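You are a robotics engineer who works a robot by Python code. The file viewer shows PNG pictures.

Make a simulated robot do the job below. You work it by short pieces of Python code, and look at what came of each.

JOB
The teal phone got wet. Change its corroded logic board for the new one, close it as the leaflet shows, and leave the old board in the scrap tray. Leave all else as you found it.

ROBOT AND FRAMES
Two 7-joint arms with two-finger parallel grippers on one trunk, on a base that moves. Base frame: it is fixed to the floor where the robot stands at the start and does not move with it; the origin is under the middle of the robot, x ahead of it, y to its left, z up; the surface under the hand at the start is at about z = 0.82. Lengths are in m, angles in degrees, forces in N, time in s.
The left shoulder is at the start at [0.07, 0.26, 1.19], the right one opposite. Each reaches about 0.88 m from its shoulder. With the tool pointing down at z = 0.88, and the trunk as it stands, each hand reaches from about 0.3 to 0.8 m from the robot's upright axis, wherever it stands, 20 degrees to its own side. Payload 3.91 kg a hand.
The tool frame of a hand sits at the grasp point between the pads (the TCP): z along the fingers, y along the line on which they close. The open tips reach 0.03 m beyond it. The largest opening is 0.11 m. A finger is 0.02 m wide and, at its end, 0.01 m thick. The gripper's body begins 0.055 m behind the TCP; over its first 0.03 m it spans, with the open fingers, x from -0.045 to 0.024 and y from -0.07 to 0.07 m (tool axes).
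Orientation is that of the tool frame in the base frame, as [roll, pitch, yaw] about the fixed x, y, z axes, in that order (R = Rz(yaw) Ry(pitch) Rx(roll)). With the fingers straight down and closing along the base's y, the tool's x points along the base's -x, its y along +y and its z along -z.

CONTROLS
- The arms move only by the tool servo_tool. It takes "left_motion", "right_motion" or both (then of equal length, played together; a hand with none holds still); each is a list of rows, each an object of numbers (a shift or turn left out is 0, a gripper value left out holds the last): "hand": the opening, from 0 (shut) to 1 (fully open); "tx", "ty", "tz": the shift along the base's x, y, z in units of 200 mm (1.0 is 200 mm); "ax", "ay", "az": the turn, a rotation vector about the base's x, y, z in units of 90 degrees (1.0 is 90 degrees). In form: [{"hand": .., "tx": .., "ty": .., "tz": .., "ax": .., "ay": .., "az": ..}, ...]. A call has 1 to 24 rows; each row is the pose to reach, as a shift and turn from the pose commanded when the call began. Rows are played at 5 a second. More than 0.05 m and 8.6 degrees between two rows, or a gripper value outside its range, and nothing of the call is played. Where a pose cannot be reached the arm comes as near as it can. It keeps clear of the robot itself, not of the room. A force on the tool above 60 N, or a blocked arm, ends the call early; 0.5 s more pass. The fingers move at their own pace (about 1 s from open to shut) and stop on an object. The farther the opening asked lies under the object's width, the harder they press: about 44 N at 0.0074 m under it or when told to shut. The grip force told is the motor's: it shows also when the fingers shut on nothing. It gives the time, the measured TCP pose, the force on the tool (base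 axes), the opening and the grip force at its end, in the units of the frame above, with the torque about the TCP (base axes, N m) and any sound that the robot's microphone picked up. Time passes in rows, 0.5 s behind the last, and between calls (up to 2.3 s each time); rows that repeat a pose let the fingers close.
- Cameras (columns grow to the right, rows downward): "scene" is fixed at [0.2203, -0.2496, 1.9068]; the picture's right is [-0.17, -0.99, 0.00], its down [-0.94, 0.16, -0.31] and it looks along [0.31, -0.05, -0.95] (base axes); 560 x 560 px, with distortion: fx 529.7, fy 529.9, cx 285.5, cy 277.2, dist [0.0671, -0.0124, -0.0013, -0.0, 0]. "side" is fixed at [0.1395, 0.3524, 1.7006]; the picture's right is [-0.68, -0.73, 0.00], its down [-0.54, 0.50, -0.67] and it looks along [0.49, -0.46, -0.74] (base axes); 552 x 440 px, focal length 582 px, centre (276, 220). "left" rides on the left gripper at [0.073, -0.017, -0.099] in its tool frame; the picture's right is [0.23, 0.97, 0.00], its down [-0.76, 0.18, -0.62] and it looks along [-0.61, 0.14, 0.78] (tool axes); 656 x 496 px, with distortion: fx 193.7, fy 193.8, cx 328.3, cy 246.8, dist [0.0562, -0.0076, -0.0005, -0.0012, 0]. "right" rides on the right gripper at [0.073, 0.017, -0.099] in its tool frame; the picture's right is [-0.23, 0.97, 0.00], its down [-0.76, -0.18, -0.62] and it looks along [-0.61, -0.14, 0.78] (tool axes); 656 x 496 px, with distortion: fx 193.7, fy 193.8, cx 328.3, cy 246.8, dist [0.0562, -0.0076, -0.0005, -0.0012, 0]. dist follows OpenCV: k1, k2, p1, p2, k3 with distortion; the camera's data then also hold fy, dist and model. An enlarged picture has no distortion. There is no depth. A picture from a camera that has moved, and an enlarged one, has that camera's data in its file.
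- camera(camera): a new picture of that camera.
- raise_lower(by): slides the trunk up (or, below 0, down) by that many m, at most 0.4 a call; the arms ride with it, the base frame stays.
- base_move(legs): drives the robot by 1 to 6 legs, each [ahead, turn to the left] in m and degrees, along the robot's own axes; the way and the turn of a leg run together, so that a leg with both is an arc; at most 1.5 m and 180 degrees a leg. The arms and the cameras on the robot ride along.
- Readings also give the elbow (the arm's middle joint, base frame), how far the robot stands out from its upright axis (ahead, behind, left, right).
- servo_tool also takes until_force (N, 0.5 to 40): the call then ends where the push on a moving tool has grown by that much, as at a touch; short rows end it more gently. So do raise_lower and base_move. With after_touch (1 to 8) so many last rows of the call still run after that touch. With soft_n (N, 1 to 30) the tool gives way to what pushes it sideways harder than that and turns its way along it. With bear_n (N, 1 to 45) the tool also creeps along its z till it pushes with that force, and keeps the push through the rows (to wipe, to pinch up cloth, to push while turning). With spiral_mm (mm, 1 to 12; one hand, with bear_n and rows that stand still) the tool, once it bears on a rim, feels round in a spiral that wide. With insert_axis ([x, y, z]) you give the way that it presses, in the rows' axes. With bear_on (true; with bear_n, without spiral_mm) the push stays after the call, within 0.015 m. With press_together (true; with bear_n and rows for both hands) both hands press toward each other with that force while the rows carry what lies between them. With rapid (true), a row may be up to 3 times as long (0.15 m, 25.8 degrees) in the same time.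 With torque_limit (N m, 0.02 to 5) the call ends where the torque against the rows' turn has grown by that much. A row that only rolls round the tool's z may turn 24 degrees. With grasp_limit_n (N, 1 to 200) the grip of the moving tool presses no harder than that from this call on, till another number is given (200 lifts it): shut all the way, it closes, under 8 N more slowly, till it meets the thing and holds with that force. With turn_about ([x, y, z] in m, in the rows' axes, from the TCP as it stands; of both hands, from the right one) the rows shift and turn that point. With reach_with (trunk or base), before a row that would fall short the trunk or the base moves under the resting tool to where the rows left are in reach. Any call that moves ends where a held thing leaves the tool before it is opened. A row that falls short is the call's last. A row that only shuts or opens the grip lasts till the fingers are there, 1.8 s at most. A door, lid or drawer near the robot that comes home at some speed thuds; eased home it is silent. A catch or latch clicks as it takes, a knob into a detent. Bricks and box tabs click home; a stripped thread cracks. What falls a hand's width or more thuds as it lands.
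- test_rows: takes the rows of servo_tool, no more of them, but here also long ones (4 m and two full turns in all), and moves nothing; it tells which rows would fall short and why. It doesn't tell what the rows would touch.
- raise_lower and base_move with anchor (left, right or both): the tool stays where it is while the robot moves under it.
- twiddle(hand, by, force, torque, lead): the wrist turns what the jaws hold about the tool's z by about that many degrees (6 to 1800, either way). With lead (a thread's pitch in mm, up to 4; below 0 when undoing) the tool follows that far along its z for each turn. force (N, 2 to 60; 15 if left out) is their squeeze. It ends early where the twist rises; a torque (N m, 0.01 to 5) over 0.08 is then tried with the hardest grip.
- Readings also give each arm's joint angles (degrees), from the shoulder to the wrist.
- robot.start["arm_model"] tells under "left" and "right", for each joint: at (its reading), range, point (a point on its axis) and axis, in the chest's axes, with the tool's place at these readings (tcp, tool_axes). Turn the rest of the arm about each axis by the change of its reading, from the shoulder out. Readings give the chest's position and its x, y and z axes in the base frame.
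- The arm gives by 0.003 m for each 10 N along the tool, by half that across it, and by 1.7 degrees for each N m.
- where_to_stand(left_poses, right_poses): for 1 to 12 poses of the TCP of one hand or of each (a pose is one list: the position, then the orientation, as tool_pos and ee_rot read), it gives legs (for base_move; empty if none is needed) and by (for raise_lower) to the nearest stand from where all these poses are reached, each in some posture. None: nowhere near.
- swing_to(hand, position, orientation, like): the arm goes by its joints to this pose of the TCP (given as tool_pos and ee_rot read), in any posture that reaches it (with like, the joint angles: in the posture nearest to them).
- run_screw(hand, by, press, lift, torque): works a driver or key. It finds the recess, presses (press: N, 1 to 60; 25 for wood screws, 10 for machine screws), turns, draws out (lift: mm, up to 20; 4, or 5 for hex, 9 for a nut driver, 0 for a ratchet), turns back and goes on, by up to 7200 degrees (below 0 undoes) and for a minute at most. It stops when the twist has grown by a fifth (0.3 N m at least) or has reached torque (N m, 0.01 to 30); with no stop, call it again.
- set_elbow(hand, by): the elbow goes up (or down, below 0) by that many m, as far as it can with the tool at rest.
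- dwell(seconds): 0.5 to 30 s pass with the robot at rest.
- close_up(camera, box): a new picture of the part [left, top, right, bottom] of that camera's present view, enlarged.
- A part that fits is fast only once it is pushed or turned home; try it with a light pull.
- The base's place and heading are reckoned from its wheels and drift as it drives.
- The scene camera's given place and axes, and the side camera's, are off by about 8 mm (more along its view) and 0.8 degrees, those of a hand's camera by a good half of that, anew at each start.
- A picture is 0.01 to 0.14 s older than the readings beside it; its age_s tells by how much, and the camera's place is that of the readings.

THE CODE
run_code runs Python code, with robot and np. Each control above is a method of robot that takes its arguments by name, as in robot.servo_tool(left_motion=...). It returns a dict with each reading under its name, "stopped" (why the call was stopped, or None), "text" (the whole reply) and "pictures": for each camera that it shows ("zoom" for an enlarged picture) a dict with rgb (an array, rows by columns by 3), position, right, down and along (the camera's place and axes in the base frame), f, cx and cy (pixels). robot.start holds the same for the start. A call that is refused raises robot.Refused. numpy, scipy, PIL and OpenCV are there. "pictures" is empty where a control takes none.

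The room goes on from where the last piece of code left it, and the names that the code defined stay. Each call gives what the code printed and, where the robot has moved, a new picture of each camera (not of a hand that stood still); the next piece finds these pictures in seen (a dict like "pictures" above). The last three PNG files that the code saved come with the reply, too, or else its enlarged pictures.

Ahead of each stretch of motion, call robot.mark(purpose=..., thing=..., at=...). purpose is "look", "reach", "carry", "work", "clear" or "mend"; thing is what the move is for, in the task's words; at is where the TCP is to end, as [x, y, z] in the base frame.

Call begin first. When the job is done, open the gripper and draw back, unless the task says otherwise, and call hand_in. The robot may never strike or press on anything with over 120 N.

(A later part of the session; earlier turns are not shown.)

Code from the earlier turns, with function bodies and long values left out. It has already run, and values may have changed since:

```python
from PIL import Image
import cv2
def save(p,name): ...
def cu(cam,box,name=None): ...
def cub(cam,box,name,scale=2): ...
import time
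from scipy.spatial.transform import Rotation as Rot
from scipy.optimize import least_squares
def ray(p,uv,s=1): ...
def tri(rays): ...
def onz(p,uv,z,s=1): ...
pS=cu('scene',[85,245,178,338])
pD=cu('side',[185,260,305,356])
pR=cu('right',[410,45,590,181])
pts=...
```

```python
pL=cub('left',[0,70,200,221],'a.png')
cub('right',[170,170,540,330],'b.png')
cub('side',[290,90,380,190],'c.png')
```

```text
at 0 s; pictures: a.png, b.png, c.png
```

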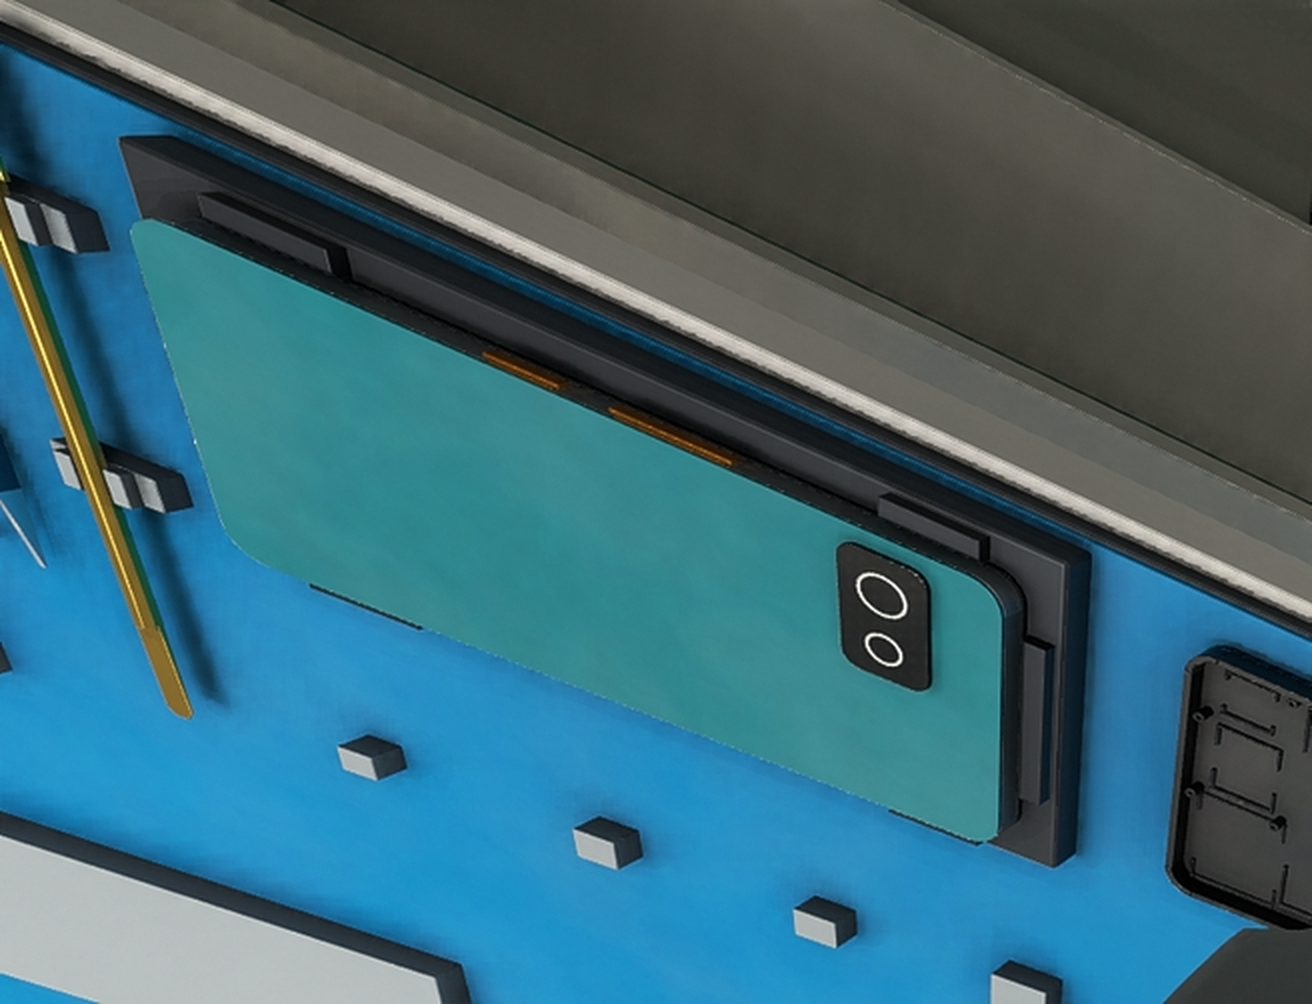

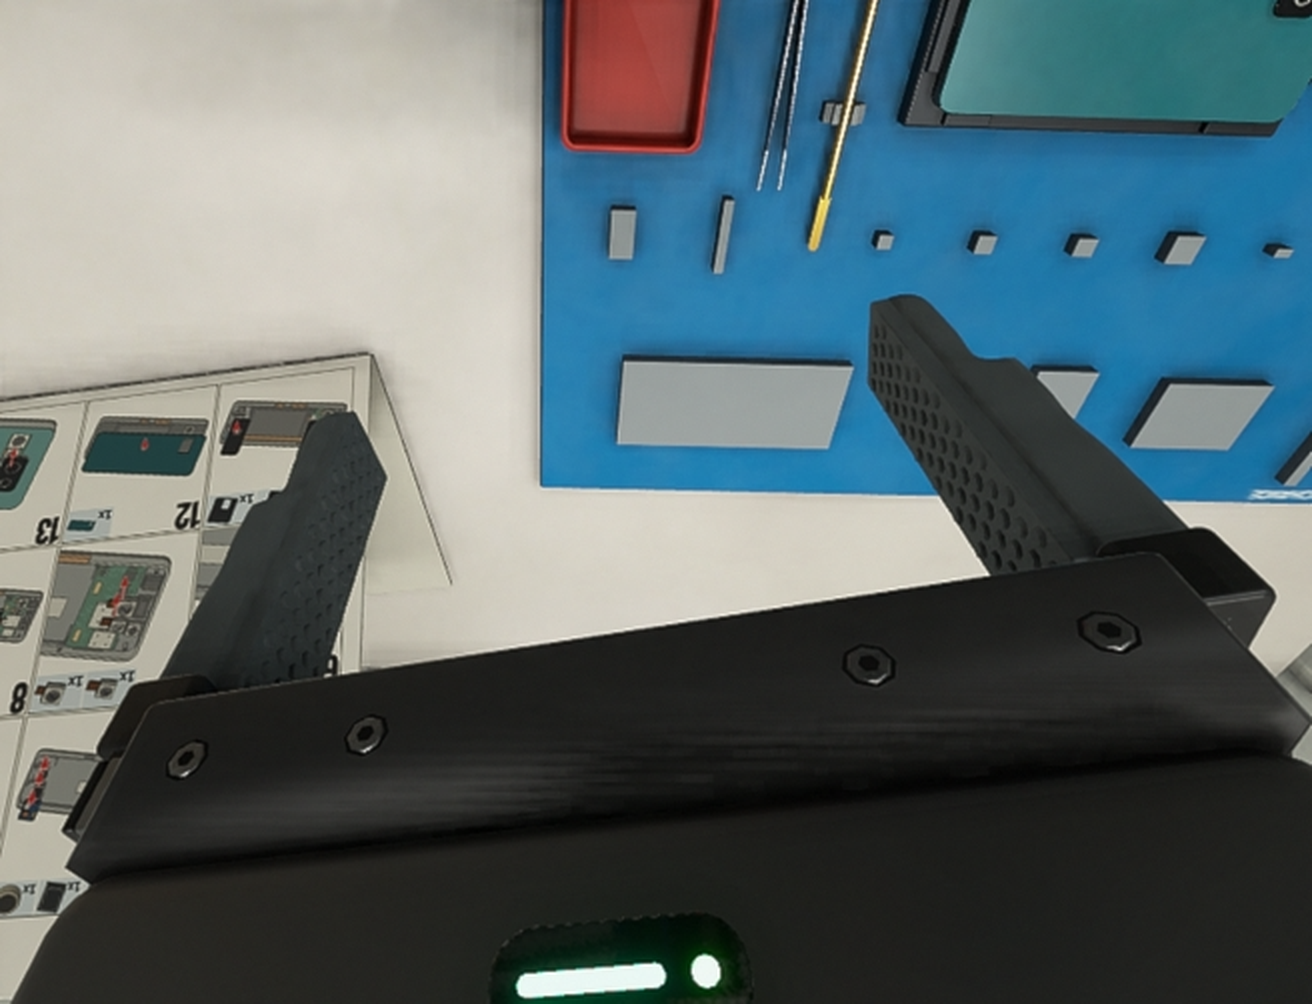

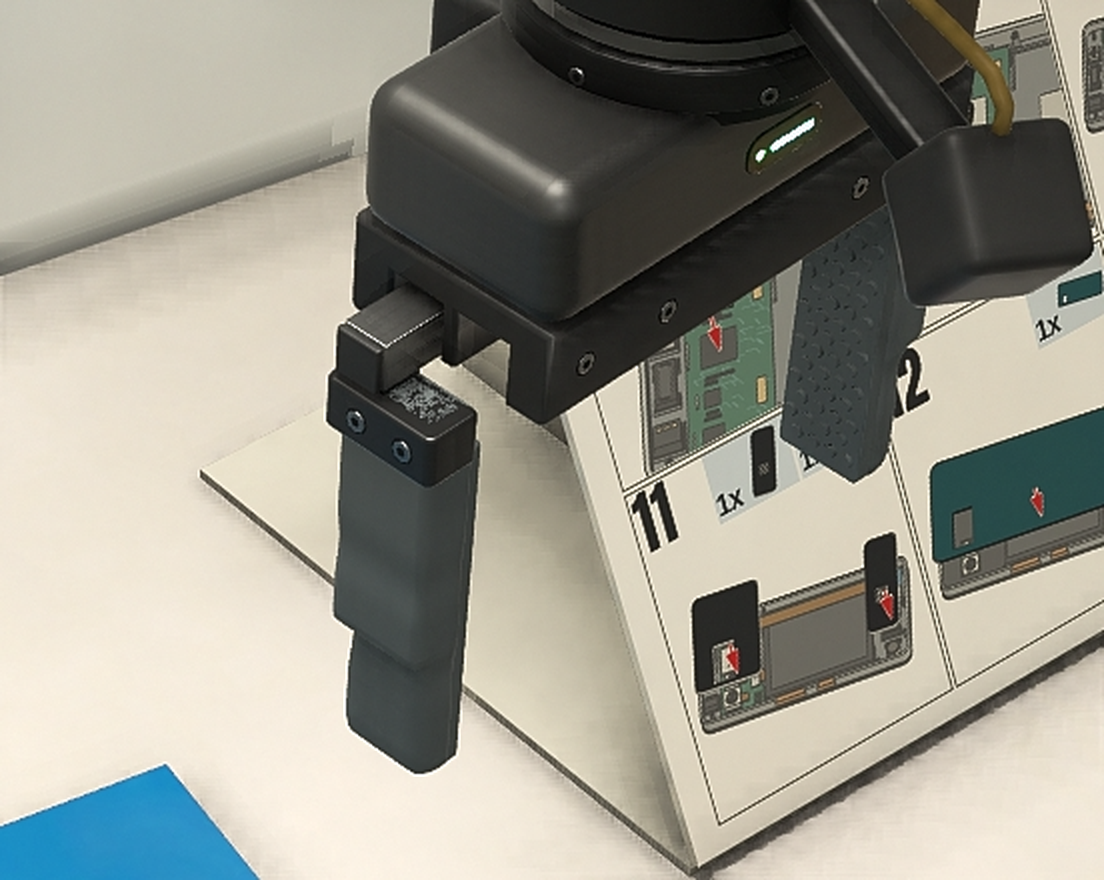

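```python
import pickle,os
from scipy.ndimage import map_coordinates, gaussian_filter
SIZE={'scene':(560,560),'side':(552,440),'left':(656,496),'right':(656,496)}
class View:
    def __init__(s,cam,tiles):
        s.cam=cam; s.tiles=tiles; p=tiles[0]
        R=np.array([p['right'],p['down'],p['along']],float).T
        U,_,Vt=np.linalg.svd(R); s.R0=U@Vt; s.t0=np.array(p['position'],float)
        s.R=s.R0.copy(); s.t=s.t0.copy()
    def norm(s,X):
        c=(np.asarray(X)-s.t)@s.R
        return c[...,:2]/c[...,2:3]
    def samp(s,n,cubic=False):
        sh=n.shape[:-1]; n=n.reshape(-1,2); out=np.full((len(n),3),np.nan,np.float32); best=np.full(len(n),0.0)
        for p in s.tiles:
            H,W=p['rgb'].shape[:2]
            u=n[:,0]*p['f']+p['cx']; v=n[:,1]*p['f']+p['cy']
            m=np.minimum(np.minimum(u-1,W-1-u),np.minimum(v-1,H-1-v))
            sc=np.where(m>0,p['f']*(1+np.minimum(m,60)/600.),0)
            k=sc>best
            if k.any():
                for c in range(3):
                    out[k,c]=map_coordinates(p['rgb'][...,c].astype(np.float32),[v[k]-0.5,u[k]-0.5],order=3 if cubic else 1,mode='nearest')
                best[k]=sc[k]
        return out.reshape(sh+(3,))
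    def ray(s,n):
        d=s.R@np.array([n[0],n[1],1.]); return s.t,d/np.linalg.norm(d)
def grab(cam,box,zoom=6,ov=0.12):
    W,H=SIZE[cam]; w=W/zoom; h=H/zoom
    l,t,r,b=box
    nx=max(1,int(np.ceil((r-l-w)/(w*(1-ov))))+1); ny=max(1,int(np.ceil((b-t-h)/(h*(1-ov))))+1)
    xs=np.linspace(l,r-w,nx) if nx>1 else [(l+r-w)/2]; ys=np.linspace(t,b-h,ny) if ny>1 else [(t+b-h)/2]
    tiles=[]
    for y in ys:
        for x in xs:
            x=min(max(x,0),W-w); y=min(max(y,0),H-h)
            p=dict(robot.close_up(camera=cam,box=[int(round(x)),int(round(y)),int(round(x+w)),int(round(y+h))])['pictures']['zoom'])
            p['rgb']=np.asarray(p['rgb']).astype(np.uint8); tiles.append(p)
    return View(cam,tiles)
t0=time.time()
V0={}
V0['scene']=grab('scene',[0,165,262,330]); print(time.time()-t0)
V0['side']=grab('side',[60,172,380,420]); print(time.time()-t0)
V0['right']=grab('right',[315,55,656,255],zoom=5); print(time.time()-t0)
V0['left']=grab('left',[0,65,315,295],zoom=5); print(time.time()-t0)
print({k:len(v.tiles) for k,v in V0.items()})
# mat frame (first guess): origin phone centre, u right, v ahead
MAT={'o':np.array([0.595,0.008,0.83]),'yaw':-14.3}
def MR():
    a=np.radians(MAT['yaw']); return np.array([[np.sin(a),np.cos(a),0],[-np.cos(a),np.sin(a),0],[0,0,1.]])
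def m2b(P): return np.asarray(P,float)/1000@MR().T+MAT['o']
def b2m(X): return (np.asarray(X,float)-MAT['o'])@MR()*1000
from PIL import ImageDraw
def ortho(v,ext,w,res,grid=10,cubic=False,gain=1.0,gamma=1.0):
    u0,u1,v0,v1=ext
    us=np.arange(u0,u1,1/res)+0.5/res; vs=np.arange(v1,v0,-1/res)-0.5/res
    U,Vv=np.meshgrid(us,vs); P=np.stack([U,Vv,np.full_like(U,w)],-1)
    im=np.nan_to_num(v.samp(v.norm(m2b(P)),cubic))
    im=np.clip(255*(np.clip(im,0,255)/255)**gamma*gain,0,255).astype(np.uint8)
    I=Image.fromarray(im)
    if grid:
        d=ImageDraw.Draw(I)
        for a in np.arange(np.ceil(u0/grid)*grid,u1,grid):
            x=(a-u0)*res; d.line([x,0,x,6],fill=(255,255,0)); d.text((x+2,6),'%g'%a,fill=(255,255,0))
            for b in np.arange(np.ceil(v0/grid)*grid,v1,grid):
                y=(v1-b)*res; d.line([x-1,y,x+1,y],fill=(255,0,255)); d.line([x,y-1,x,y+1],fill=(255,0,255))
        for b in np.arange(np.ceil(v0/grid)*grid,v1,grid):
            y=(v1-b)*res; d.line([0,y,6,y],fill=(255,255,0)); d.text((8,y-5),'%g'%b,fill=(255,255,0))
    return I
def stack(ims,horiz=False):
    if horiz:
        I=Image.new('RGB',(sum(i.width for i in ims)+4*(len(ims)-1),max(i.height for i in ims))); x=0
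        for i in ims: I.paste(i,(x,0)); x+=i.width+4
    else:
        I=Image.new('RGB',(max(i.width for i in ims),sum(i.height for i in ims)+4*(len(ims)-1))); y=0
        for i in ims: I.paste(i,(0,y)); y+=i.height+4
    return I
ortho(V0['scene'],(-290,250,-70,240),10,2.6,grid=20).save('a.png')
ortho(V0['right'],(-290,250,-70,240),10,2.6,grid=20).save('b.png')
```

```text
7.057740926742554
15.61318564414978
22.98880362510681
30.626829385757446
{'scene': 8, 'side': 16, 'right': 9, 'left': 9}
at 0 s; pictures: a.png, b.png
```

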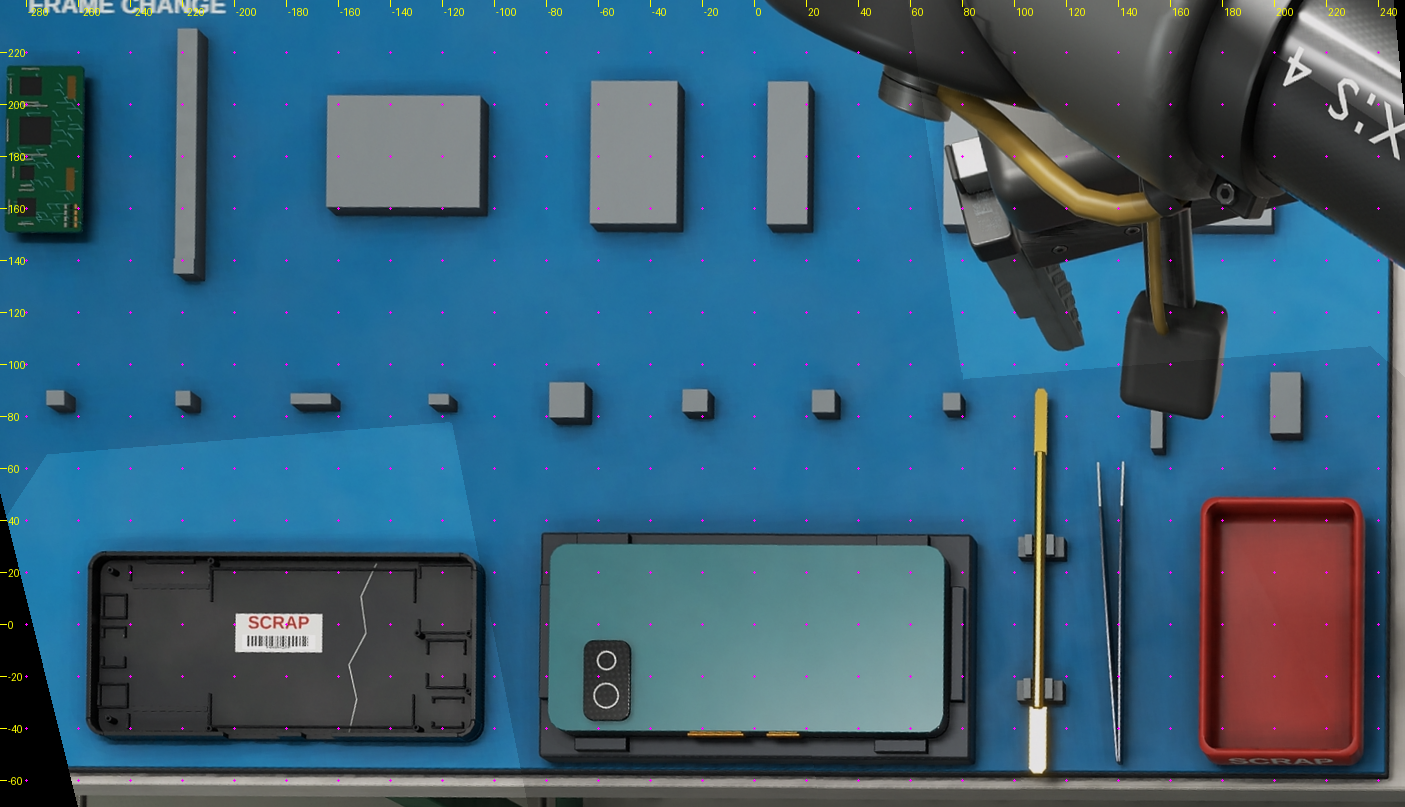

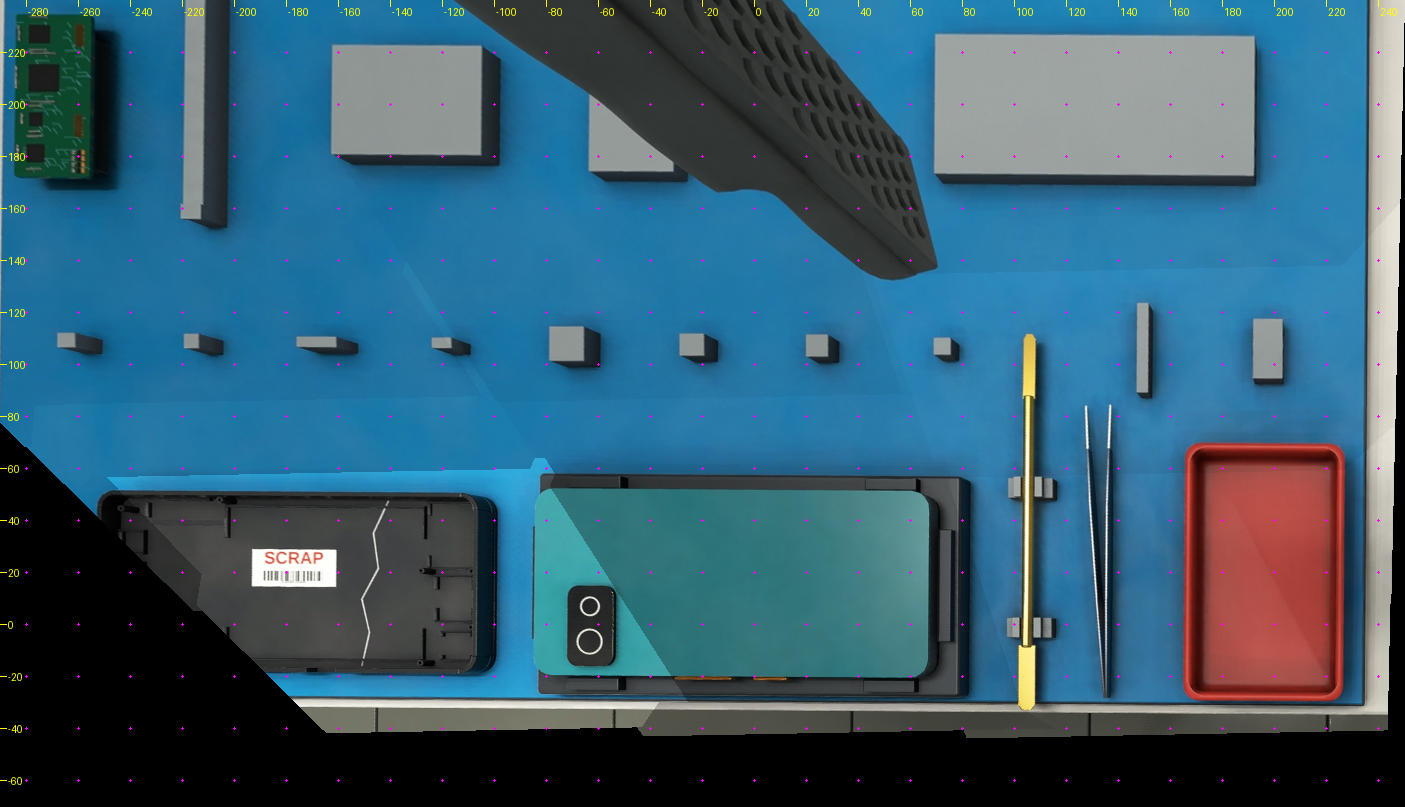

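```python
def nrm(p,uv,s=1): return np.array([((uv[0]+0.5)/s-p['cx'])/p['f'],((uv[1]+0.5)/s-p['cy'])/p['f']])
PED={'a':[-272,-265.5,84,90],'b':[-222.5,-217,84,90],'vol':[-178.5,-163,84.5,89],'pow':[-125.5,-118,85,89],'shL':[-79,-65,79.5,93],'shS':[-27.5,-18,81.5,90.5],'camL':[22,30.5,81.5,90.5],'camS':[72.5,79,82.5,89],'brk':[152.5,157,68,103],'lens':[198.5,210,73.5,97],'bat':[-164.5,-105.5,160.5,203.5],'ucov':[-63,-29.5,154,209],'lcov':[5,20.5,154,209],'back':[73,198,153,209]}
ptsL={'lensbig':(881,595),'lenssm':(883,649),'jigNR':(121,139),'jigNL':(1072,556),'jigFL':(1055,866)}
obs=[]
for k,v in pts.items():
    for c,p,uv in zip(('scene','side','right'),(pS,pD,pR),v):
        if uv: obs.append((c,k,nrm(p,uv,2)))
for k,uv in ptsL.items(): obs.append(('left',k,nrm(pL,uv,2)))
# stand centres
for k,a,b,c in [('camS',(1092,84),(439,52),(78,961)),('camL',(817,60),(213,143),(286,965))]:
    for cam,p,uv in zip(('scene','side','right'),(pS,pD,pR),(a,b,c)): obs.append((cam,k,nrm(p,uv,2)))
obs+= [('left','camS',nrm(pL,(358,763),2)),('left','camL',nrm(pL,(594,847),2)),('left','shS',nrm(pL,(815,926),2)),('scene','shS',nrm(pS,(543,37),2)),('right','shS',nrm(pR,(497,970),2))]
names=sorted({o[1] for o in obs}); cams=['scene','side','right','left']
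SIG={'scene':(0.008,0.8),'side':(0.008,0.8),'right':(0.0045,0.45),'left':(0.0045,0.45)}
def setc(v,x): v.t=v.t0+x[:3]; v.R=Rot.from_rotvec(x[3:6]).as_matrix()@v.R0
X0=np.array([tri([V0[c].ray(n) for c,k,n in obs if k==nm])[0] for nm in names])
def res(x):
    r=[]
    for i,c in enumerate(cams):
        setc(V0[c],x[6*i:6*i+6]); r+=list(x[6*i:6*i+3]/SIG[c][0]*1.7)+list(np.degrees(x[6*i+3:6*i+6])/SIG[c][1]*1.7)
    X=x[24:].reshape(-1,3)
    for c,k,n in obs: r+=list((V0[c].norm(X[names.index(k)])-n)*np.linalg.norm(X[names.index(k)]-V0[c].t)/0.0005)
    J=[X[names.index(k)][2] for k in ('jigFL','jigFR','jigNL','jigNR')]; r+=list((np.array(J)-np.mean(J))/0.0003)
    return np.array(r)
s=least_squares(res,np.r_[np.zeros(24),X0.ravel()]); res(s.x)
print(s.cost); print(s.x[:24].reshape(4,6)*[1000,1000,1000,57.3,57.3,57.3])
XX=dict(zip(names,s.x[24:].reshape(-1,3)))
for k in names: print(k,XX[k])
xcam=s.x[:24].copy()
```

```text
3180.00356553356
[[ 18.3428   7.3405 -46.0227   0.4257  -0.7943   1.2143]
 [ 58.0535  83.2004 -87.3161  -5.2787  -1.23    -6.9549]
 [-14.9895  11.3365  14.7185   1.2775   0.0276   0.9547]
 [ -9.1828 -39.9842  27.4707   2.6703   2.3861   3.1414]]
camL [ 0.67   -0.0268  0.8721]
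camS [ 0.6594 -0.0714  0.8708]
jigFL [0.6411 0.0751 0.8829]
jigFR [ 0.6015 -0.0755  0.8843]
jigNL [0.5654 0.0938 0.8831]
jigNR [ 0.5309 -0.0521  0.8806]
lensbig [0.5771 0.0626 0.8939]
lenssm [0.589  0.0598 0.8937]
shS [0.6782 0.0159 0.8744]
at 0 s; pictures: none, as the robot has not moved
```

```python
obs=[(c,({'camS':'camL','camL':'shS'}.get(k,k) if c=='side' else k),n) for c,k,n in obs]
for c in cams: setc(V0[c],np.zeros(6))
X0=np.array([tri([V0[c].ray(n) for c,k,n in obs if k==nm])[0] for nm in names])
s=least_squares(res,np.r_[np.zeros(24),X0.ravel()],loss='soft_l1'); res(s.x)
print(s.cost); print(s.x[:24].reshape(4,6)*[1000,1000,1000,57.3,57.3,57.3])
XX=dict(zip(names,s.x[24:].reshape(-1,3)))
for k in names: print(k,XX[k])
xcam=s.x[:24].copy()
J=[XX[k] for k in ('jigFL','jigFR','jigNL','jigNR')]
d=J[1]-J[0]+J[3]-J[2]
MAT['o']=np.mean(J,0); MAT['yaw']=np.degrees(np.arctan2(d[1],d[0]))+90; print(MAT)
for k in names: print(k,b2m(XX[k]))
stack([ortho(V0[c],(-300,250,-60,240),2,1.5,grid=20) for c in ('scene','side')]).save('a.png')
stack([ortho(V0[c],(-300,250,-60,240),2,1.5,grid=20) for c in ('right','left')]).save('b.png')
```

```text
16.06454455050783
[[ 3.9519 -0.1488 -1.6455 -0.1142 -0.8538 -0.0564]
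 [ 5.4362  1.2689 -1.581   0.1829 -0.2778 -0.1365]
 [-2.9877 -3.7097  7.2716  0.0769  0.0334  0.04  ]
 [-0.1021  2.4913 -1.8598  0.2626  0.1341  0.2067]]
camL [ 0.6942 -0.0407  0.8377]
camS [ 0.6819 -0.0885  0.8375]
jigFL [0.6711 0.077  0.8391]
jigFR [ 0.6291 -0.0829  0.8391]
jigNL [0.5877 0.0989 0.839 ]
jigNR [ 0.5459 -0.0616  0.839 ]
lensbig [0.5997 0.0644 0.8516]
lenssm [0.6127 0.061  0.8516]
shS [0.7069 0.0076 0.8378]
{'o': array([0.6085, 0.0079, 0.839 ]), 'yaw': np.float64(-14.63332774477334)}
camL [25.3039 95.1946 -1.3638]
camS [74.6588 95.3799 -1.525 ]
jigFL [-82.734   43.1153   0.0514]
jigFR [82.6062 42.9379  0.0398]
jigNL [-82.8368 -43.1153  -0.0731]
jigNR [ 82.9646 -42.9379  -0.0181]
lensbig [-52.5097 -22.7785  12.5739]
lenssm [-52.5331  -9.3642  12.5874]
shS [-24.655   95.2581  -1.2289]
at 0 s; pictures: a.png, b.png
```

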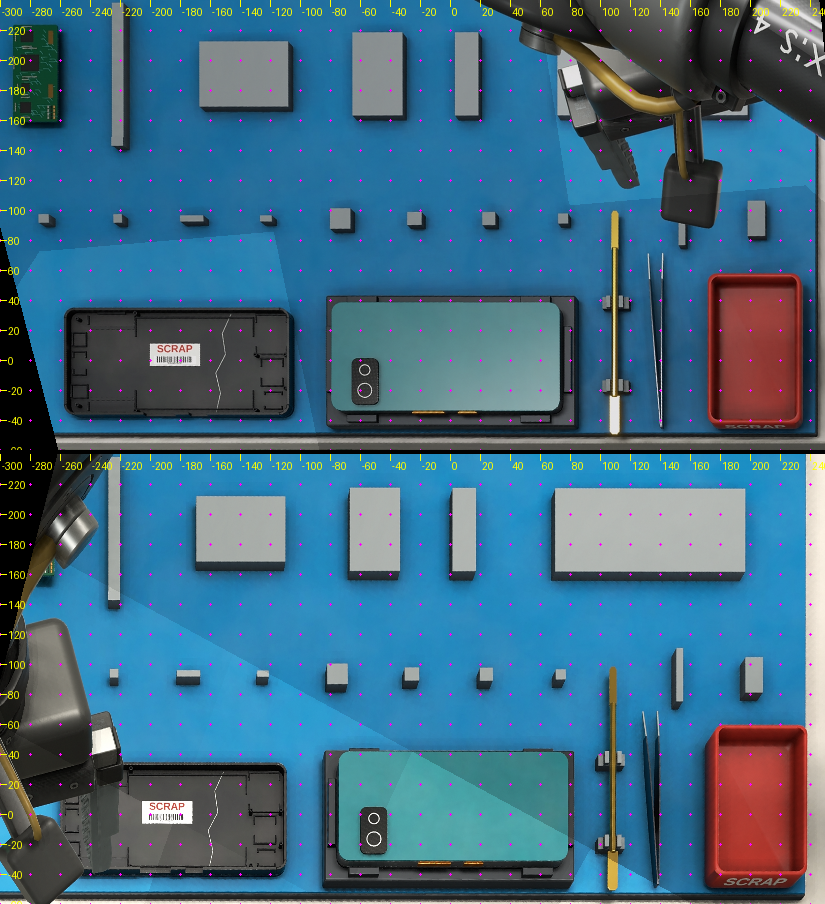

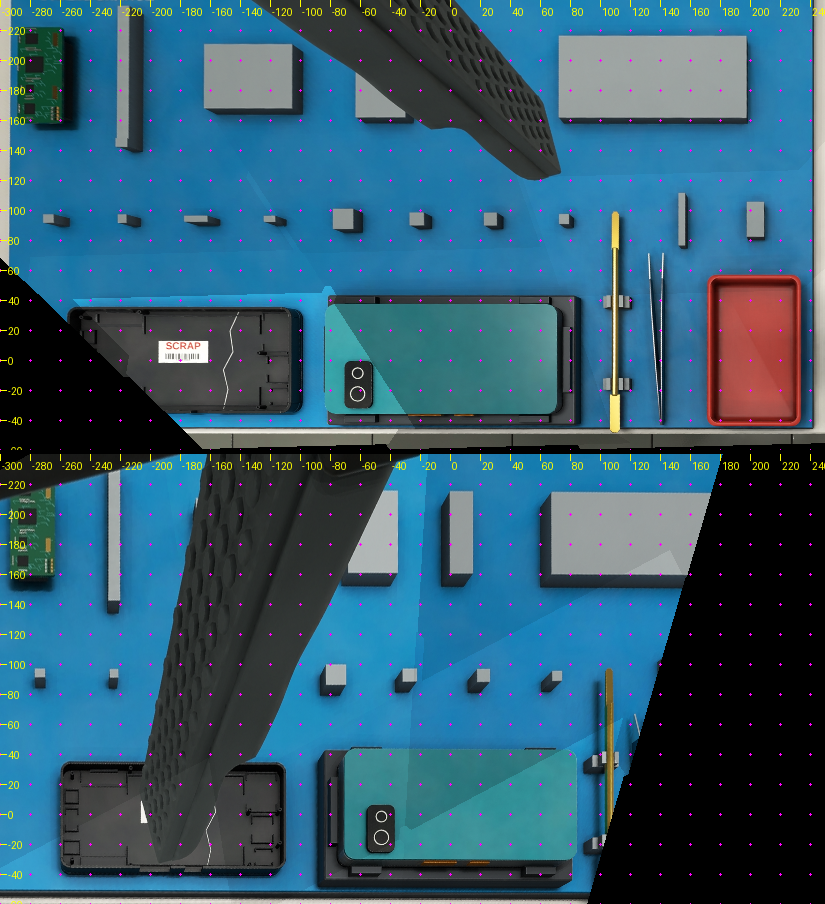

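```python
PED={'a':[-278.3,-271.7,92,98],'b':[-227.8,-222.2,92,98],'vol':[-182.8,-167.2,92.7,97.3],'pow':[-128.8,-121.2,93,97],'shL':[-82,-68,88.2,101.8],'shS':[-29.7,-20.3,90.5,99.5],'camL':[20.7,29.3,90.5,99.5],'camS':[71.7,78.3,91.8,98.2],'brk':[147.7+4,152.3+4,77,113],'lens':[196.2,207.8,83,107],'bat':[-167.5,-108.5,168.5,211.5],'ucov':[-66,-32.5,162,218],'lcov':[2.5,18,162,218],'back':[71,197,162,218]}
WP=-1.3
def rect_edges(r):
    u0,u1,v0,v1=r
    return [(0,u0,-1,v0,v1),(0,u1,1,v0,v1),(1,v0,-1,u0,u1),(1,v1,1,u0,u1)]
def meas_ped(v,rng=2.0,names=None,peds=None):
    out=[]; peds=peds or PED
    for k,r in peds.items():
        if names and k not in names: continue
        for ei,(ax,c,sg,a,b) in enumerate(rect_edges(r)):
            L=b-a; nseg=1 if L<12 else (2 if L<50 else 3)
            m=min(0.25*L,max(1.0,rng))
            E=np.linspace(a+m,b-m,nseg+1)
            for j in range(nseg):
                ts=np.linspace(E[j],E[j+1],9); ds=np.linspace(-rng,rng,81)
                P=np.zeros((9,81,3)); P[...,2]=WP; P[...,ax]=c+sg*ds[None]; P[...,1-ax]=ts[:,None]
                im=v.samp(v.norm(m2b(P)))
                if np.isnan(im).any(): continue
                pr=im.mean(0); R=pr[:,0]
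                g=gaussian_filter(np.gradient(R),2); i=int(np.argmin(g))
                if i<8 or i>72: continue
                wv=max(8,int(0.6/(2*rng/80))); i0=max(0,i-wv); i1=min(80,i+wv)
                hi=pr[i0]; lo=pr[i1]
                if hi[0]<85 or hi[0]-lo[0]<45 or abs(hi[2]-hi[0])>0.22*hi[0]: continue
                if im[:,i0,0].std()>10 or im[:,i1,0].std()>14: continue
                mid=(hi[0]+lo[0])/2; seg=R[i0:i1+1]; q=np.where((seg[:-1]>=mid)&(seg[1:]<mid))[0]
                if len(q)!=1: continue
                q=q[0]; d=ds[i0+q]+(seg[q]-mid)/(seg[q]-seg[q+1])*(ds[1]-ds[0])
                Q=np.zeros(3); Q[2]=WP; Q[ax]=c+sg*d; Q[1-ax]=ts.mean()
                out.append((k,ei,v.norm(m2b(Q)),d))
    return out
def hit(v,n,w):
    n=np.atleast_2d(n); d=np.c_[n,np.ones(len(n))]@v.R.T@MR(); o=b2m(v.t)
    return o+d*((w-o[2])/d[:,2])[:,None]
pk=list(PED)
def adjust(rng):
    global WP,xcam
    M={c:meas_ped(V0[c],rng) for c in cams}
    o0=MAT['o'].copy(); y0=MAT['yaw']
    po=[o for o in obs if o[1].startswith(('jig','lens'))]; pn=sorted({o[1] for o in po})
    def f(x):
        r=[]
        MAT['o']=o0+x[24:27]; MAT['yaw']=y0+x[27]
        P=x[28:28+4*len(pk)].reshape(-1,4); X=x[28+4*len(pk):].reshape(-1,3)
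        for i,c in enumerate(cams):
            setc(V0[c],x[6*i:6*i+6]); r+=list(x[6*i:6*i+3]/SIG[c][0]*1.7)+list(np.degrees(x[6*i+3:6*i+6])/SIG[c][1]*1.7)
            H=hit(V0[c],np.array([m[2] for m in M[c]]),WP)
            r+=[(h[m[1]//2]-P[pk.index(m[0]),m[1]])/0.1 for h,m in zip(H,M[c])]
        for c,k,n in po: r+=list((V0[c].norm(m2b(X[pn.index(k)]))-n)*np.linalg.norm(XX[k]-V0[c].t)/(0.0002 if k.startswith('lens') else 0.0006))
        r+=[(P[pk.index('shS'),:2].mean()+P[pk.index('camL'),:2].mean())/0.01,(P[pk.index('shS'),2:].mean()+P[pk.index('camL'),2:].mean()-190)/0.01]
        r+=list((P-np.array([PED[k] for k in pk])).ravel()/5)
        return np.array(r)
    x0=np.r_[xcam,np.zeros(4),np.array([PED[k] for k in pk]).ravel(),np.array([b2m(XX[k]) for k in pn]).ravel()]
    s=least_squares(f,x0,loss='soft_l1',x_scale='jac'); r=f(s.x); xcam=s.x[:24]
    for k,p in zip(pk,s.x[28:28+4*len(pk)].reshape(-1,4)): PED[k]=list(p)
    X=s.x[28+4*len(pk):].reshape(-1,3)
    for k,x in zip(pn,X): XX[k]=m2b(x)
    print({c:len(M[c]) for c in cams},s.cost,np.median(abs(r)))
adjust(3.0);adjust(2.0);adjust(1.2)
print(xcam.reshape(4,6)*[1000,1000,1000,57.3,57.3,57.3],MAT)
for k,p in PED.items(): print(k,np.round([(p[0]+p[1])/2,(p[2]+p[3])/2,p[1]-p[0],p[3]-p[2]],2))
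for k in XX: print(k,b2m(XX[k]))
```

```text
{'scene': 66, 'side': 69, 'right': 70, 'left': 38} 24.080495141616527 0.15839375609818598
{'scene': 76, 'side': 85, 'right': 75, 'left': 46} 26.42570071005887 0.1338115055765886
{'scene': 76, 'side': 85, 'right': 75, 'left': 50} 25.331120199531526 0.13498383646954437
[[ 6.7141 -3.4656 -1.8205  0.1346 -0.7675 -0.0507]
 [ 8.7096  1.8598 -2.5069  0.0779 -0.2237 -0.1448]
 [-4.531  -2.4134 10.9436 -0.0362 -0.1844  0.0024]
 [-0.2064  3.4028 -1.7111 -0.0077  0.0286  0.2308]] {'o': array([0.6086, 0.0083, 0.8427]), 'yaw': np.float64(-14.659518093084314)}
a [-272.54   95.27    6.98    5.79]
b [-223.03   95.23    5.8     5.78]
vol [-173.48   95.19   15.67    4.18]
pow [-123.92   95.14    7.8     4.19]
shL [-74.36  95.08  13.71  13.71]
shS [-24.8   95.02   9.75   8.76]
camL [24.8  94.98  8.74  8.75]
camS [74.37 94.97  6.79  6.8 ]
brk [153.7   94.91   4.58  35.58]
lens [203.27  94.87  11.73  23.65]
bat [-138.7   191.38   59.38   43.49]
ucov [-49.45 191.3   33.54  55.46]
lcov [ 10.07 191.25  15.7   55.48]
back [133.99 191.15 126.79  55.47]
camL [25.7636 95.1951 -5.0266]
camS [75.1185 95.4029 -5.1878]
jigFL [-82.671   42.6202  -0.1944]
jigFR [82.2919 42.7705 -0.2335]
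jigNL [-82.8789 -43.3304  -0.5285]
jigNR [ 82.6494 -42.899   -0.3847]
lensbig [-52.6068 -23.0098  12.2225]
lenssm [-52.632   -9.6211  12.2387]
shS [-24.1952  95.2357  -4.8917]
at 0 s; pictures: none, as the robot has not moved
```

```python
F0={}
F0['right']=grab('right',[200,180,520,320],zoom=6)
F0['left']=grab('left',[150,180,470,330],zoom=6)
def flat(v,ext,f,gamma=1.0,gain=1.0,cubic=True):
    x0,x1,y0,y1=ext
    xs=x0+(np.arange(int((x1-x0)*f))+0.5)/f; ys=y0+(np.arange(int((y1-y0)*f))+0.5)/f
    X,Y=np.meshgrid(xs,ys); im=np.nan_to_num(v.samp(np.stack([X,Y],-1),cubic))
    return Image.fromarray(np.clip(255*(np.clip(im,0,255)/255)**gamma*gain,0,255).astype(np.uint8))
flat(F0['right'],(-0.65,1.0,-0.32,0.35),850,gamma=0.6).save('a.png')
flat(F0['left'],(-0.95,0.7,-0.32,0.40),850,gamma=0.6).save('b.png')
pickle.dump((V0,F0),open('v0.pkl','wb')) if False else None
```

```text
at 0 s; pictures: a.png, b.png
```

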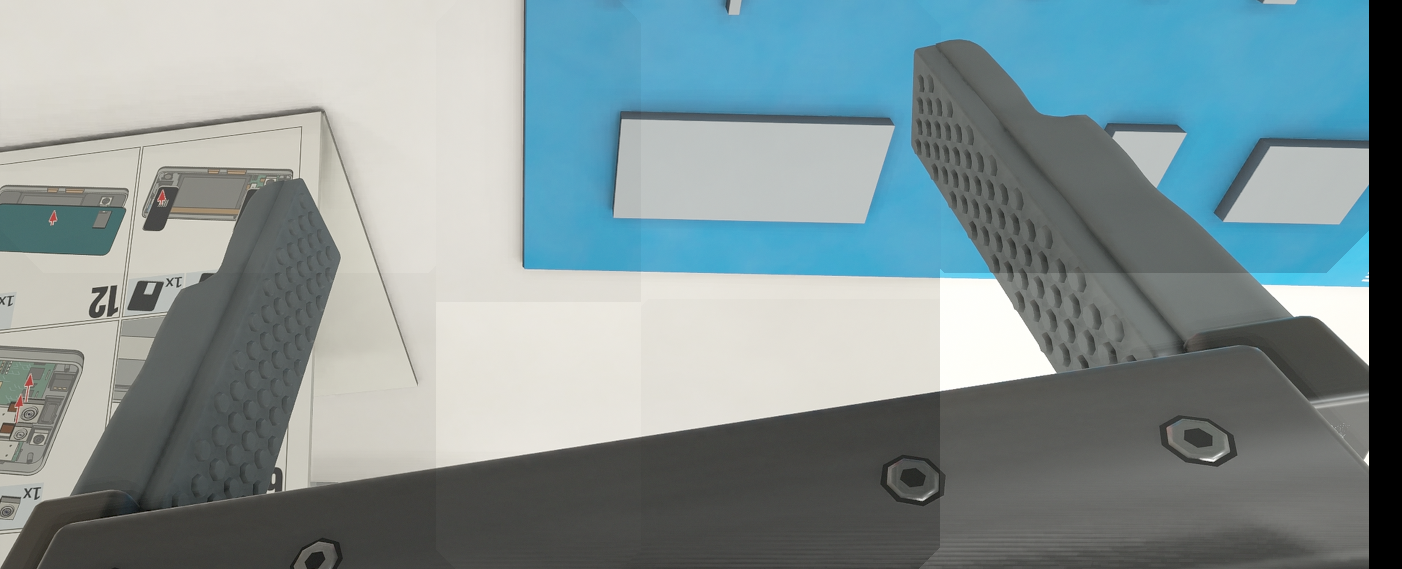

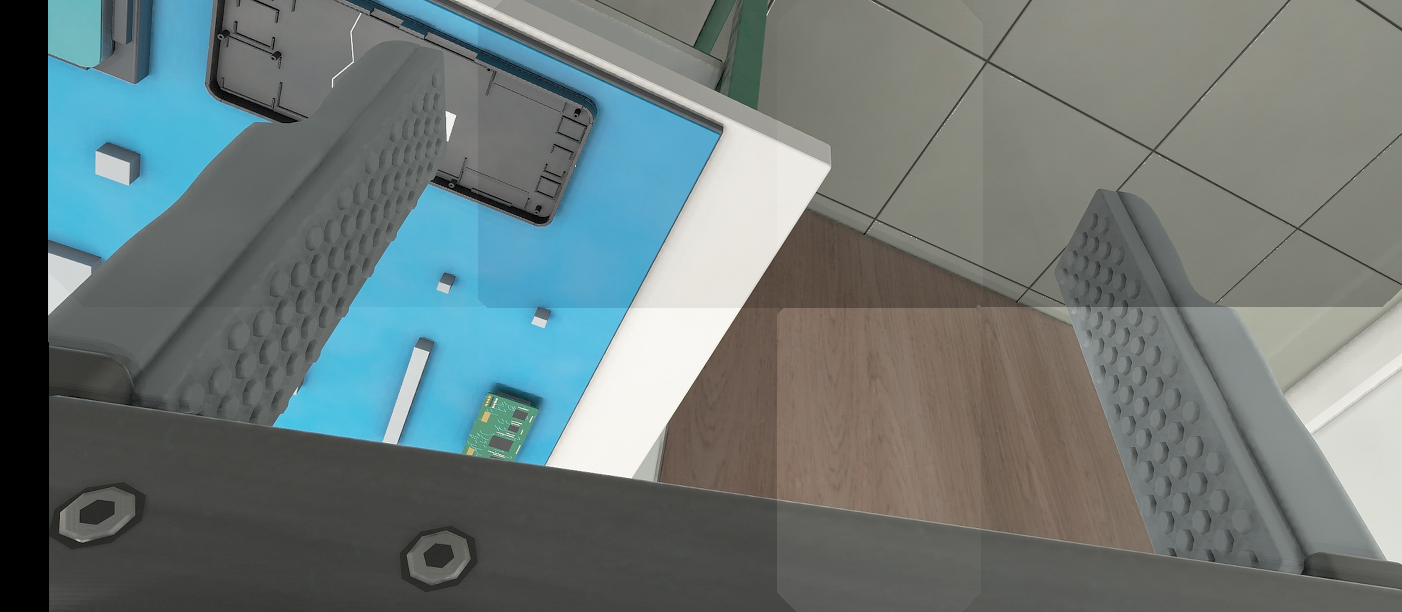

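```python
def crop(v,c,half,f,gamma=0.6,gain=1.0):
    I=flat(v,(c[0]-half,c[0]+half,c[1]-half,c[1]+half),f,gamma=gamma,gain=gain)
    return I
cR=[(-0.65+322/850,-0.32+218/850),(-0.65+925/850,-0.32+98/850)]
cL=[(-0.95+430/850,-0.32+100/850),(-0.95+1080/850,-0.32+228/850)]
stack([stack([crop(F0['right'],c,0.09,3300) for c in cR],True),stack([crop(F0['left'],c,0.09,3300) for c in cL],True)]).save('a.png')
print(cR,cL)
```

```text
[(-0.2711764705882353, -0.06352941176470589), (0.43823529411764695, -0.20470588235294118)] [(-0.4441176470588235, -0.2023529411764706), (0.3205882352941176, -0.051764705882352935)]
at 0 s; pictures: a.png
```

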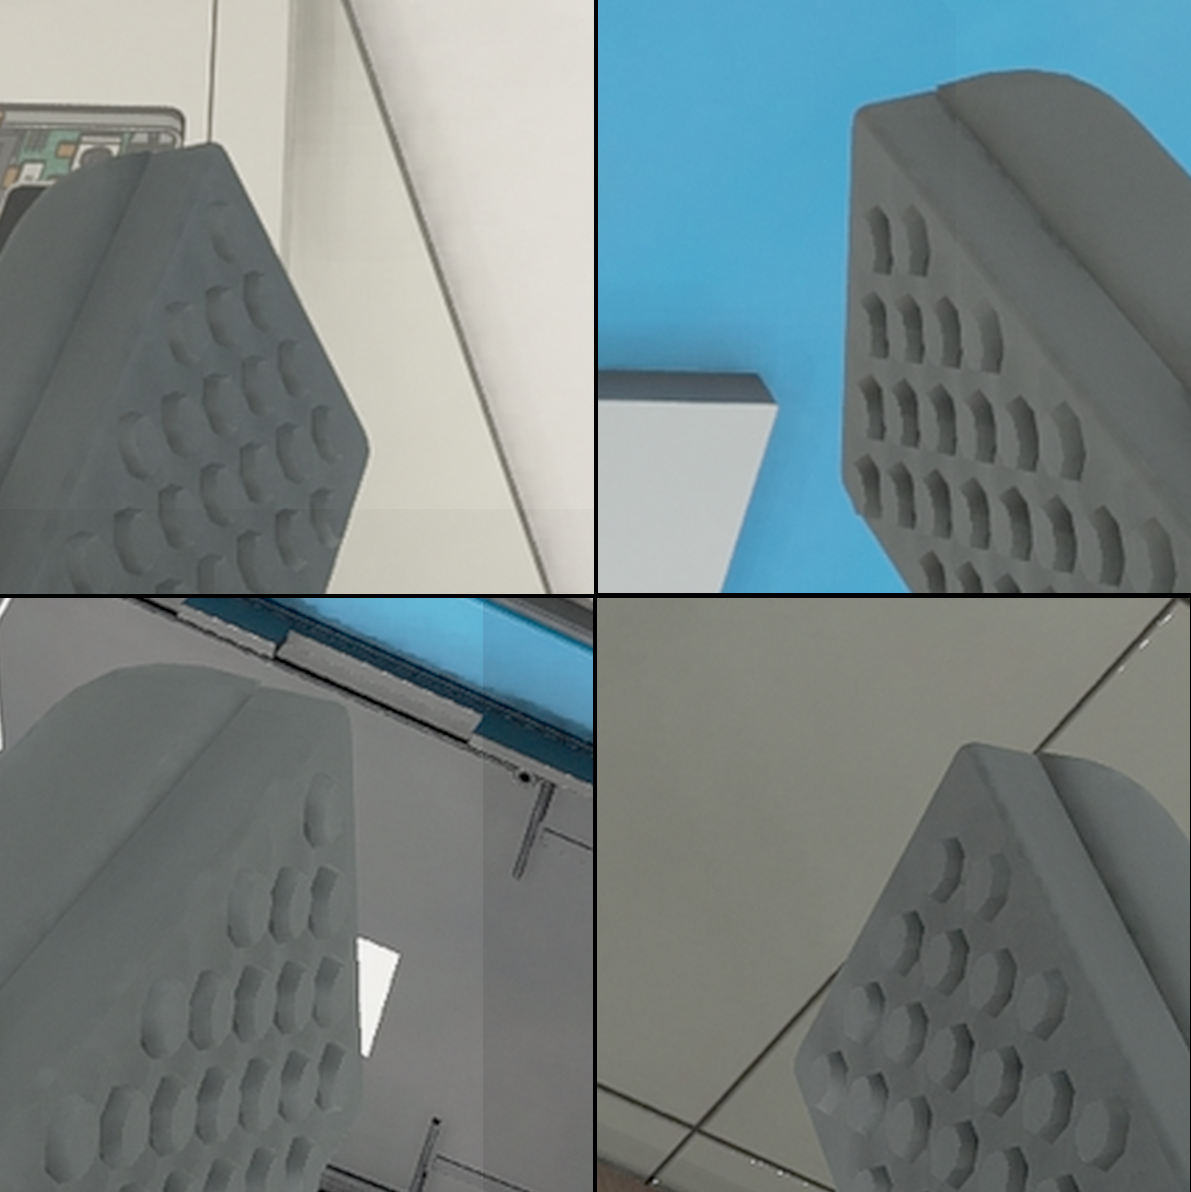

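```python
scr={'right':[(222,322),(274,314),(411,295),(481,286)],'left':[(160,304),(242,313),(404,334),(462,343)]}
K=np.array([[193.7,0,328.3],[0,193.8,246.8],[0,0,1]]);D=np.array([0.0562,-0.0076,-0.0005,-0.0012,0])
rows=[];SC={}
for c in scr:
    ims=[];SC[c]=[]
    for uv in scr[c]:
        v=grab(c,[uv[0]-5,uv[1]-5,uv[0]+5,uv[1]+5])
        n=cv2.undistortPoints(np.array([[uv]],float),K,D)[0,0]
        I=crop(v,n,0.05,2800,gamma=0.6); a=np.asarray(I).astype(float).mean(2)
        from scipy.ndimage import label,center_of_mass
        g=gaussian_filter(a,1.5); cy,cx=np.unravel_index(np.argmin(gaussian_filter(a,10)[100:180,100:180]),(80,80)); cy+=100;cx+=100
        th=g[cy,cx]+0.4*(np.percentile(g[cy-45:cy+45,cx-45:cx+45],70)-g[cy,cx]); L,_=label(g<th); m=L==L[cy,cx]; y,x=center_of_mass(m)
        SC[c].append(n-0.05+(np.array([x,y])+0.5)/2800); d=ImageDraw.Draw(I); d.ellipse([x-2,y-2,x+2,y+2],fill=(255,0,0)); ims.append(I)
    rows.append(stack(ims,True))
stack(rows).save('a.png')
```

```text
at 0 s; pictures: a.png
```

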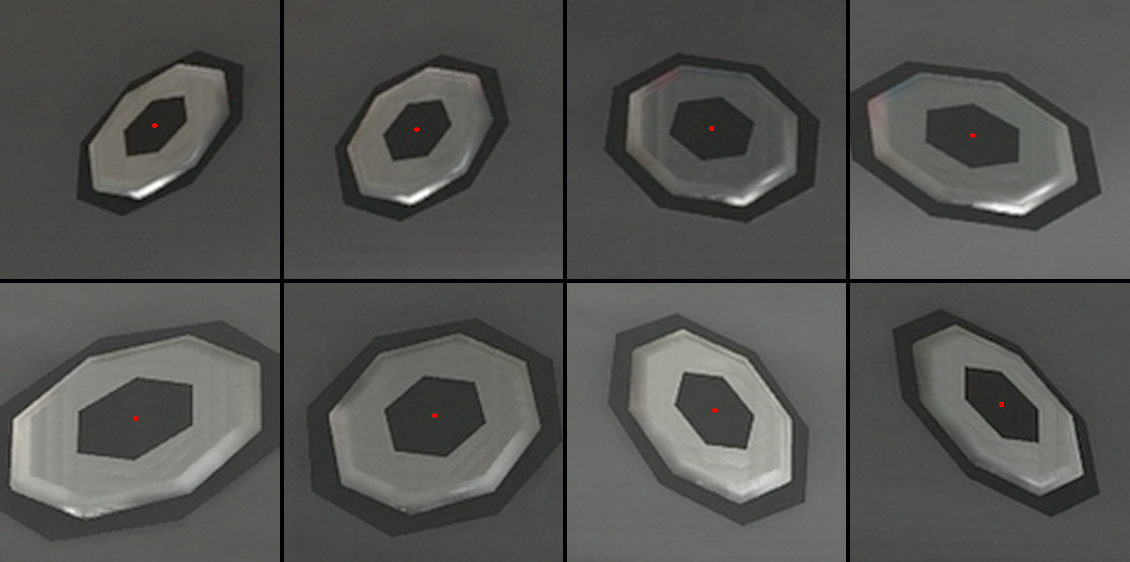

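```python
def cp(c,px): return np.array(c)-0.09+(np.array(px)+0.5)/3300
TIP={'right':[(-1,1,cp(cR[0],(219,141))),(-1,-1,cp(cR[0],(372,449))),(1,1,cp(cR[1],(255,107))),(1,-1,cp(cR[1],(243,478)))],
     'left':[(-1,1,cp(cL[0],(350,106))),(1,1,cp(cL[1],(365,143))),(1,-1,cp(cL[1],(194,464)))]}
st=robot.start
def Rtool(e): return Rot.from_euler('xyz',e,degrees=True).as_matrix()
NOM={}
for c in ('left','right'):
    Rt=Rtool(st[c+'_ee_rot']); NOM[c]=(Rt.T@V0[c].R0,Rt.T@(V0[c].t0-np.array(st[c+'_tool_pos']))); print(c,NOM[c])
NOMt={'left':np.array([0.073,-0.017,-0.099]),'right':np.array([0.073,0.017,-0.099])}
def tc(c,x): return Rot.from_rotvec(x[3:6]).as_matrix()@NOM[c][0],NOMt[c]+x[:3]
def f(x):
    r=[];e,w,sx,sz,a,b=x[12:]
    for i,c in enumerate(('left','right')):
        R,t=tc(c,x[6*i:]); r+=list(x[6*i:6*i+3]/0.004)+list(np.degrees(x[6*i+3:6*i+6])/0.3)
        def pr(P): q=(np.array(P)/1000-t)@R; return q[:2]/q[2]
        for sy,sxx,n in TIP[c]: r+=list((pr([sxx*w,sy*(55+e),30])-n)/0.0007)
        for y,n in zip((-b,-a,a,b),SC[c]): r+=list((pr([sx,y,sz])-n)/0.0002)
    r+=[e/0.5,(w-10)/1]
    return np.array(r)
s=least_squares(f,np.r_[np.zeros(12),0,10,24,-62,22,45],x_scale='jac'); print(s.cost,s.x[:12].reshape(2,6)*[1000,1000,1000,57.3,57.3,57.3],s.x[12:]); print(np.round(s.fun,1))
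cov=np.linalg.inv(s.jac.T@s.jac); print(np.sqrt(np.diag(cov))[:12].reshape(2,6)*[1000,1000,1000,57.3,57.3,57.3],np.sqrt(np.diag(cov))[12:])
TC={c:tc(c,s.x[6*i:]) for i,c in enumerate(('left','right'))}; xfit=s.x.copy()
# scale
k=50/np.polyfit(np.arange(8),[np.mean(PED[n][:2]) for n in ('a','b','vol','pow','shL','shS','camL','camS')],1)[0]; print(k)
CM={c:(MR().T@V0[c].R,b2m(V0[c].t)*k) for c in cams}   # camera poses in mat frame, mm
for c in ('left','right'):
    Rt=Rtool(st[c+'_ee_rot']); Rc=Rt@TC[c][0]; t=np.array(st[c+'_tool_pos'])+Rt@TC[c][1]
    Rm=Rc@CM[c][0].T; o=t-Rm@CM[c][1]/1000
    print(c,o,Rot.from_matrix(Rm).as_euler('xyz',degrees=True))
print(MAT)
```

```text
left (array([[ 0.2278, -0.7609, -0.6075],
       [ 0.9737,  0.1784,  0.1418],
       [ 0.0005, -0.6239,  0.7815]]), array([ 0.0735, -0.0161, -0.1008]))
right (array([[-0.2283, -0.7614, -0.6067],
       [ 0.9736, -0.1763, -0.145 ],
       [ 0.0034, -0.6238,  0.7816]]), array([ 0.0745,  0.017 , -0.0982]))
11.037124852677156 [[ 2.8711  4.3913  4.6227 -0.0121  0.1871 -0.0935]
 [ 8.1625 -6.9827 -4.8623 -0.0897 -0.0813  0.1109]] [ -0.2126   9.4342  22.8403 -62.4972  24.7428  45.0822]
[ 0.7  1.1  1.2 -0.   0.6 -0.3 -0.5  0.3  0.3 -0.5  0.3  0.2 -0.   0.1  0.  -0.2  0.2 -0.1 -0.2  0.2  2.  -1.7 -1.2 -0.3 -0.3  0.4  0.6 -0.6 -0.4 -1.9 -0.
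  0.4  0.2  1.7  0.3  0.6 -0.2 -0.2 -0.3 -0.2  0.2 -0.2 -0.4 -0.6]
[[0.7573 0.1287 1.0517 0.0156 0.1984 0.0251]
 [0.8116 0.1134 1.131  0.0197 0.1981 0.0276]] [0.4479 0.092  0.4315 0.7779 0.2271 0.4129]
1.0088560557941
left [0.6062 0.0054 0.8345] [  -0.1582   -0.0215 -104.7968]
right [0.607  0.0063 0.8347] [  -0.1319    0.0957 -104.7729]
{'o': array([0.6086, 0.0083, 0.8427]), 'yaw': np.float64(-14.659518093084314)}
at 0 s; pictures: none, as the robot has not moved
```

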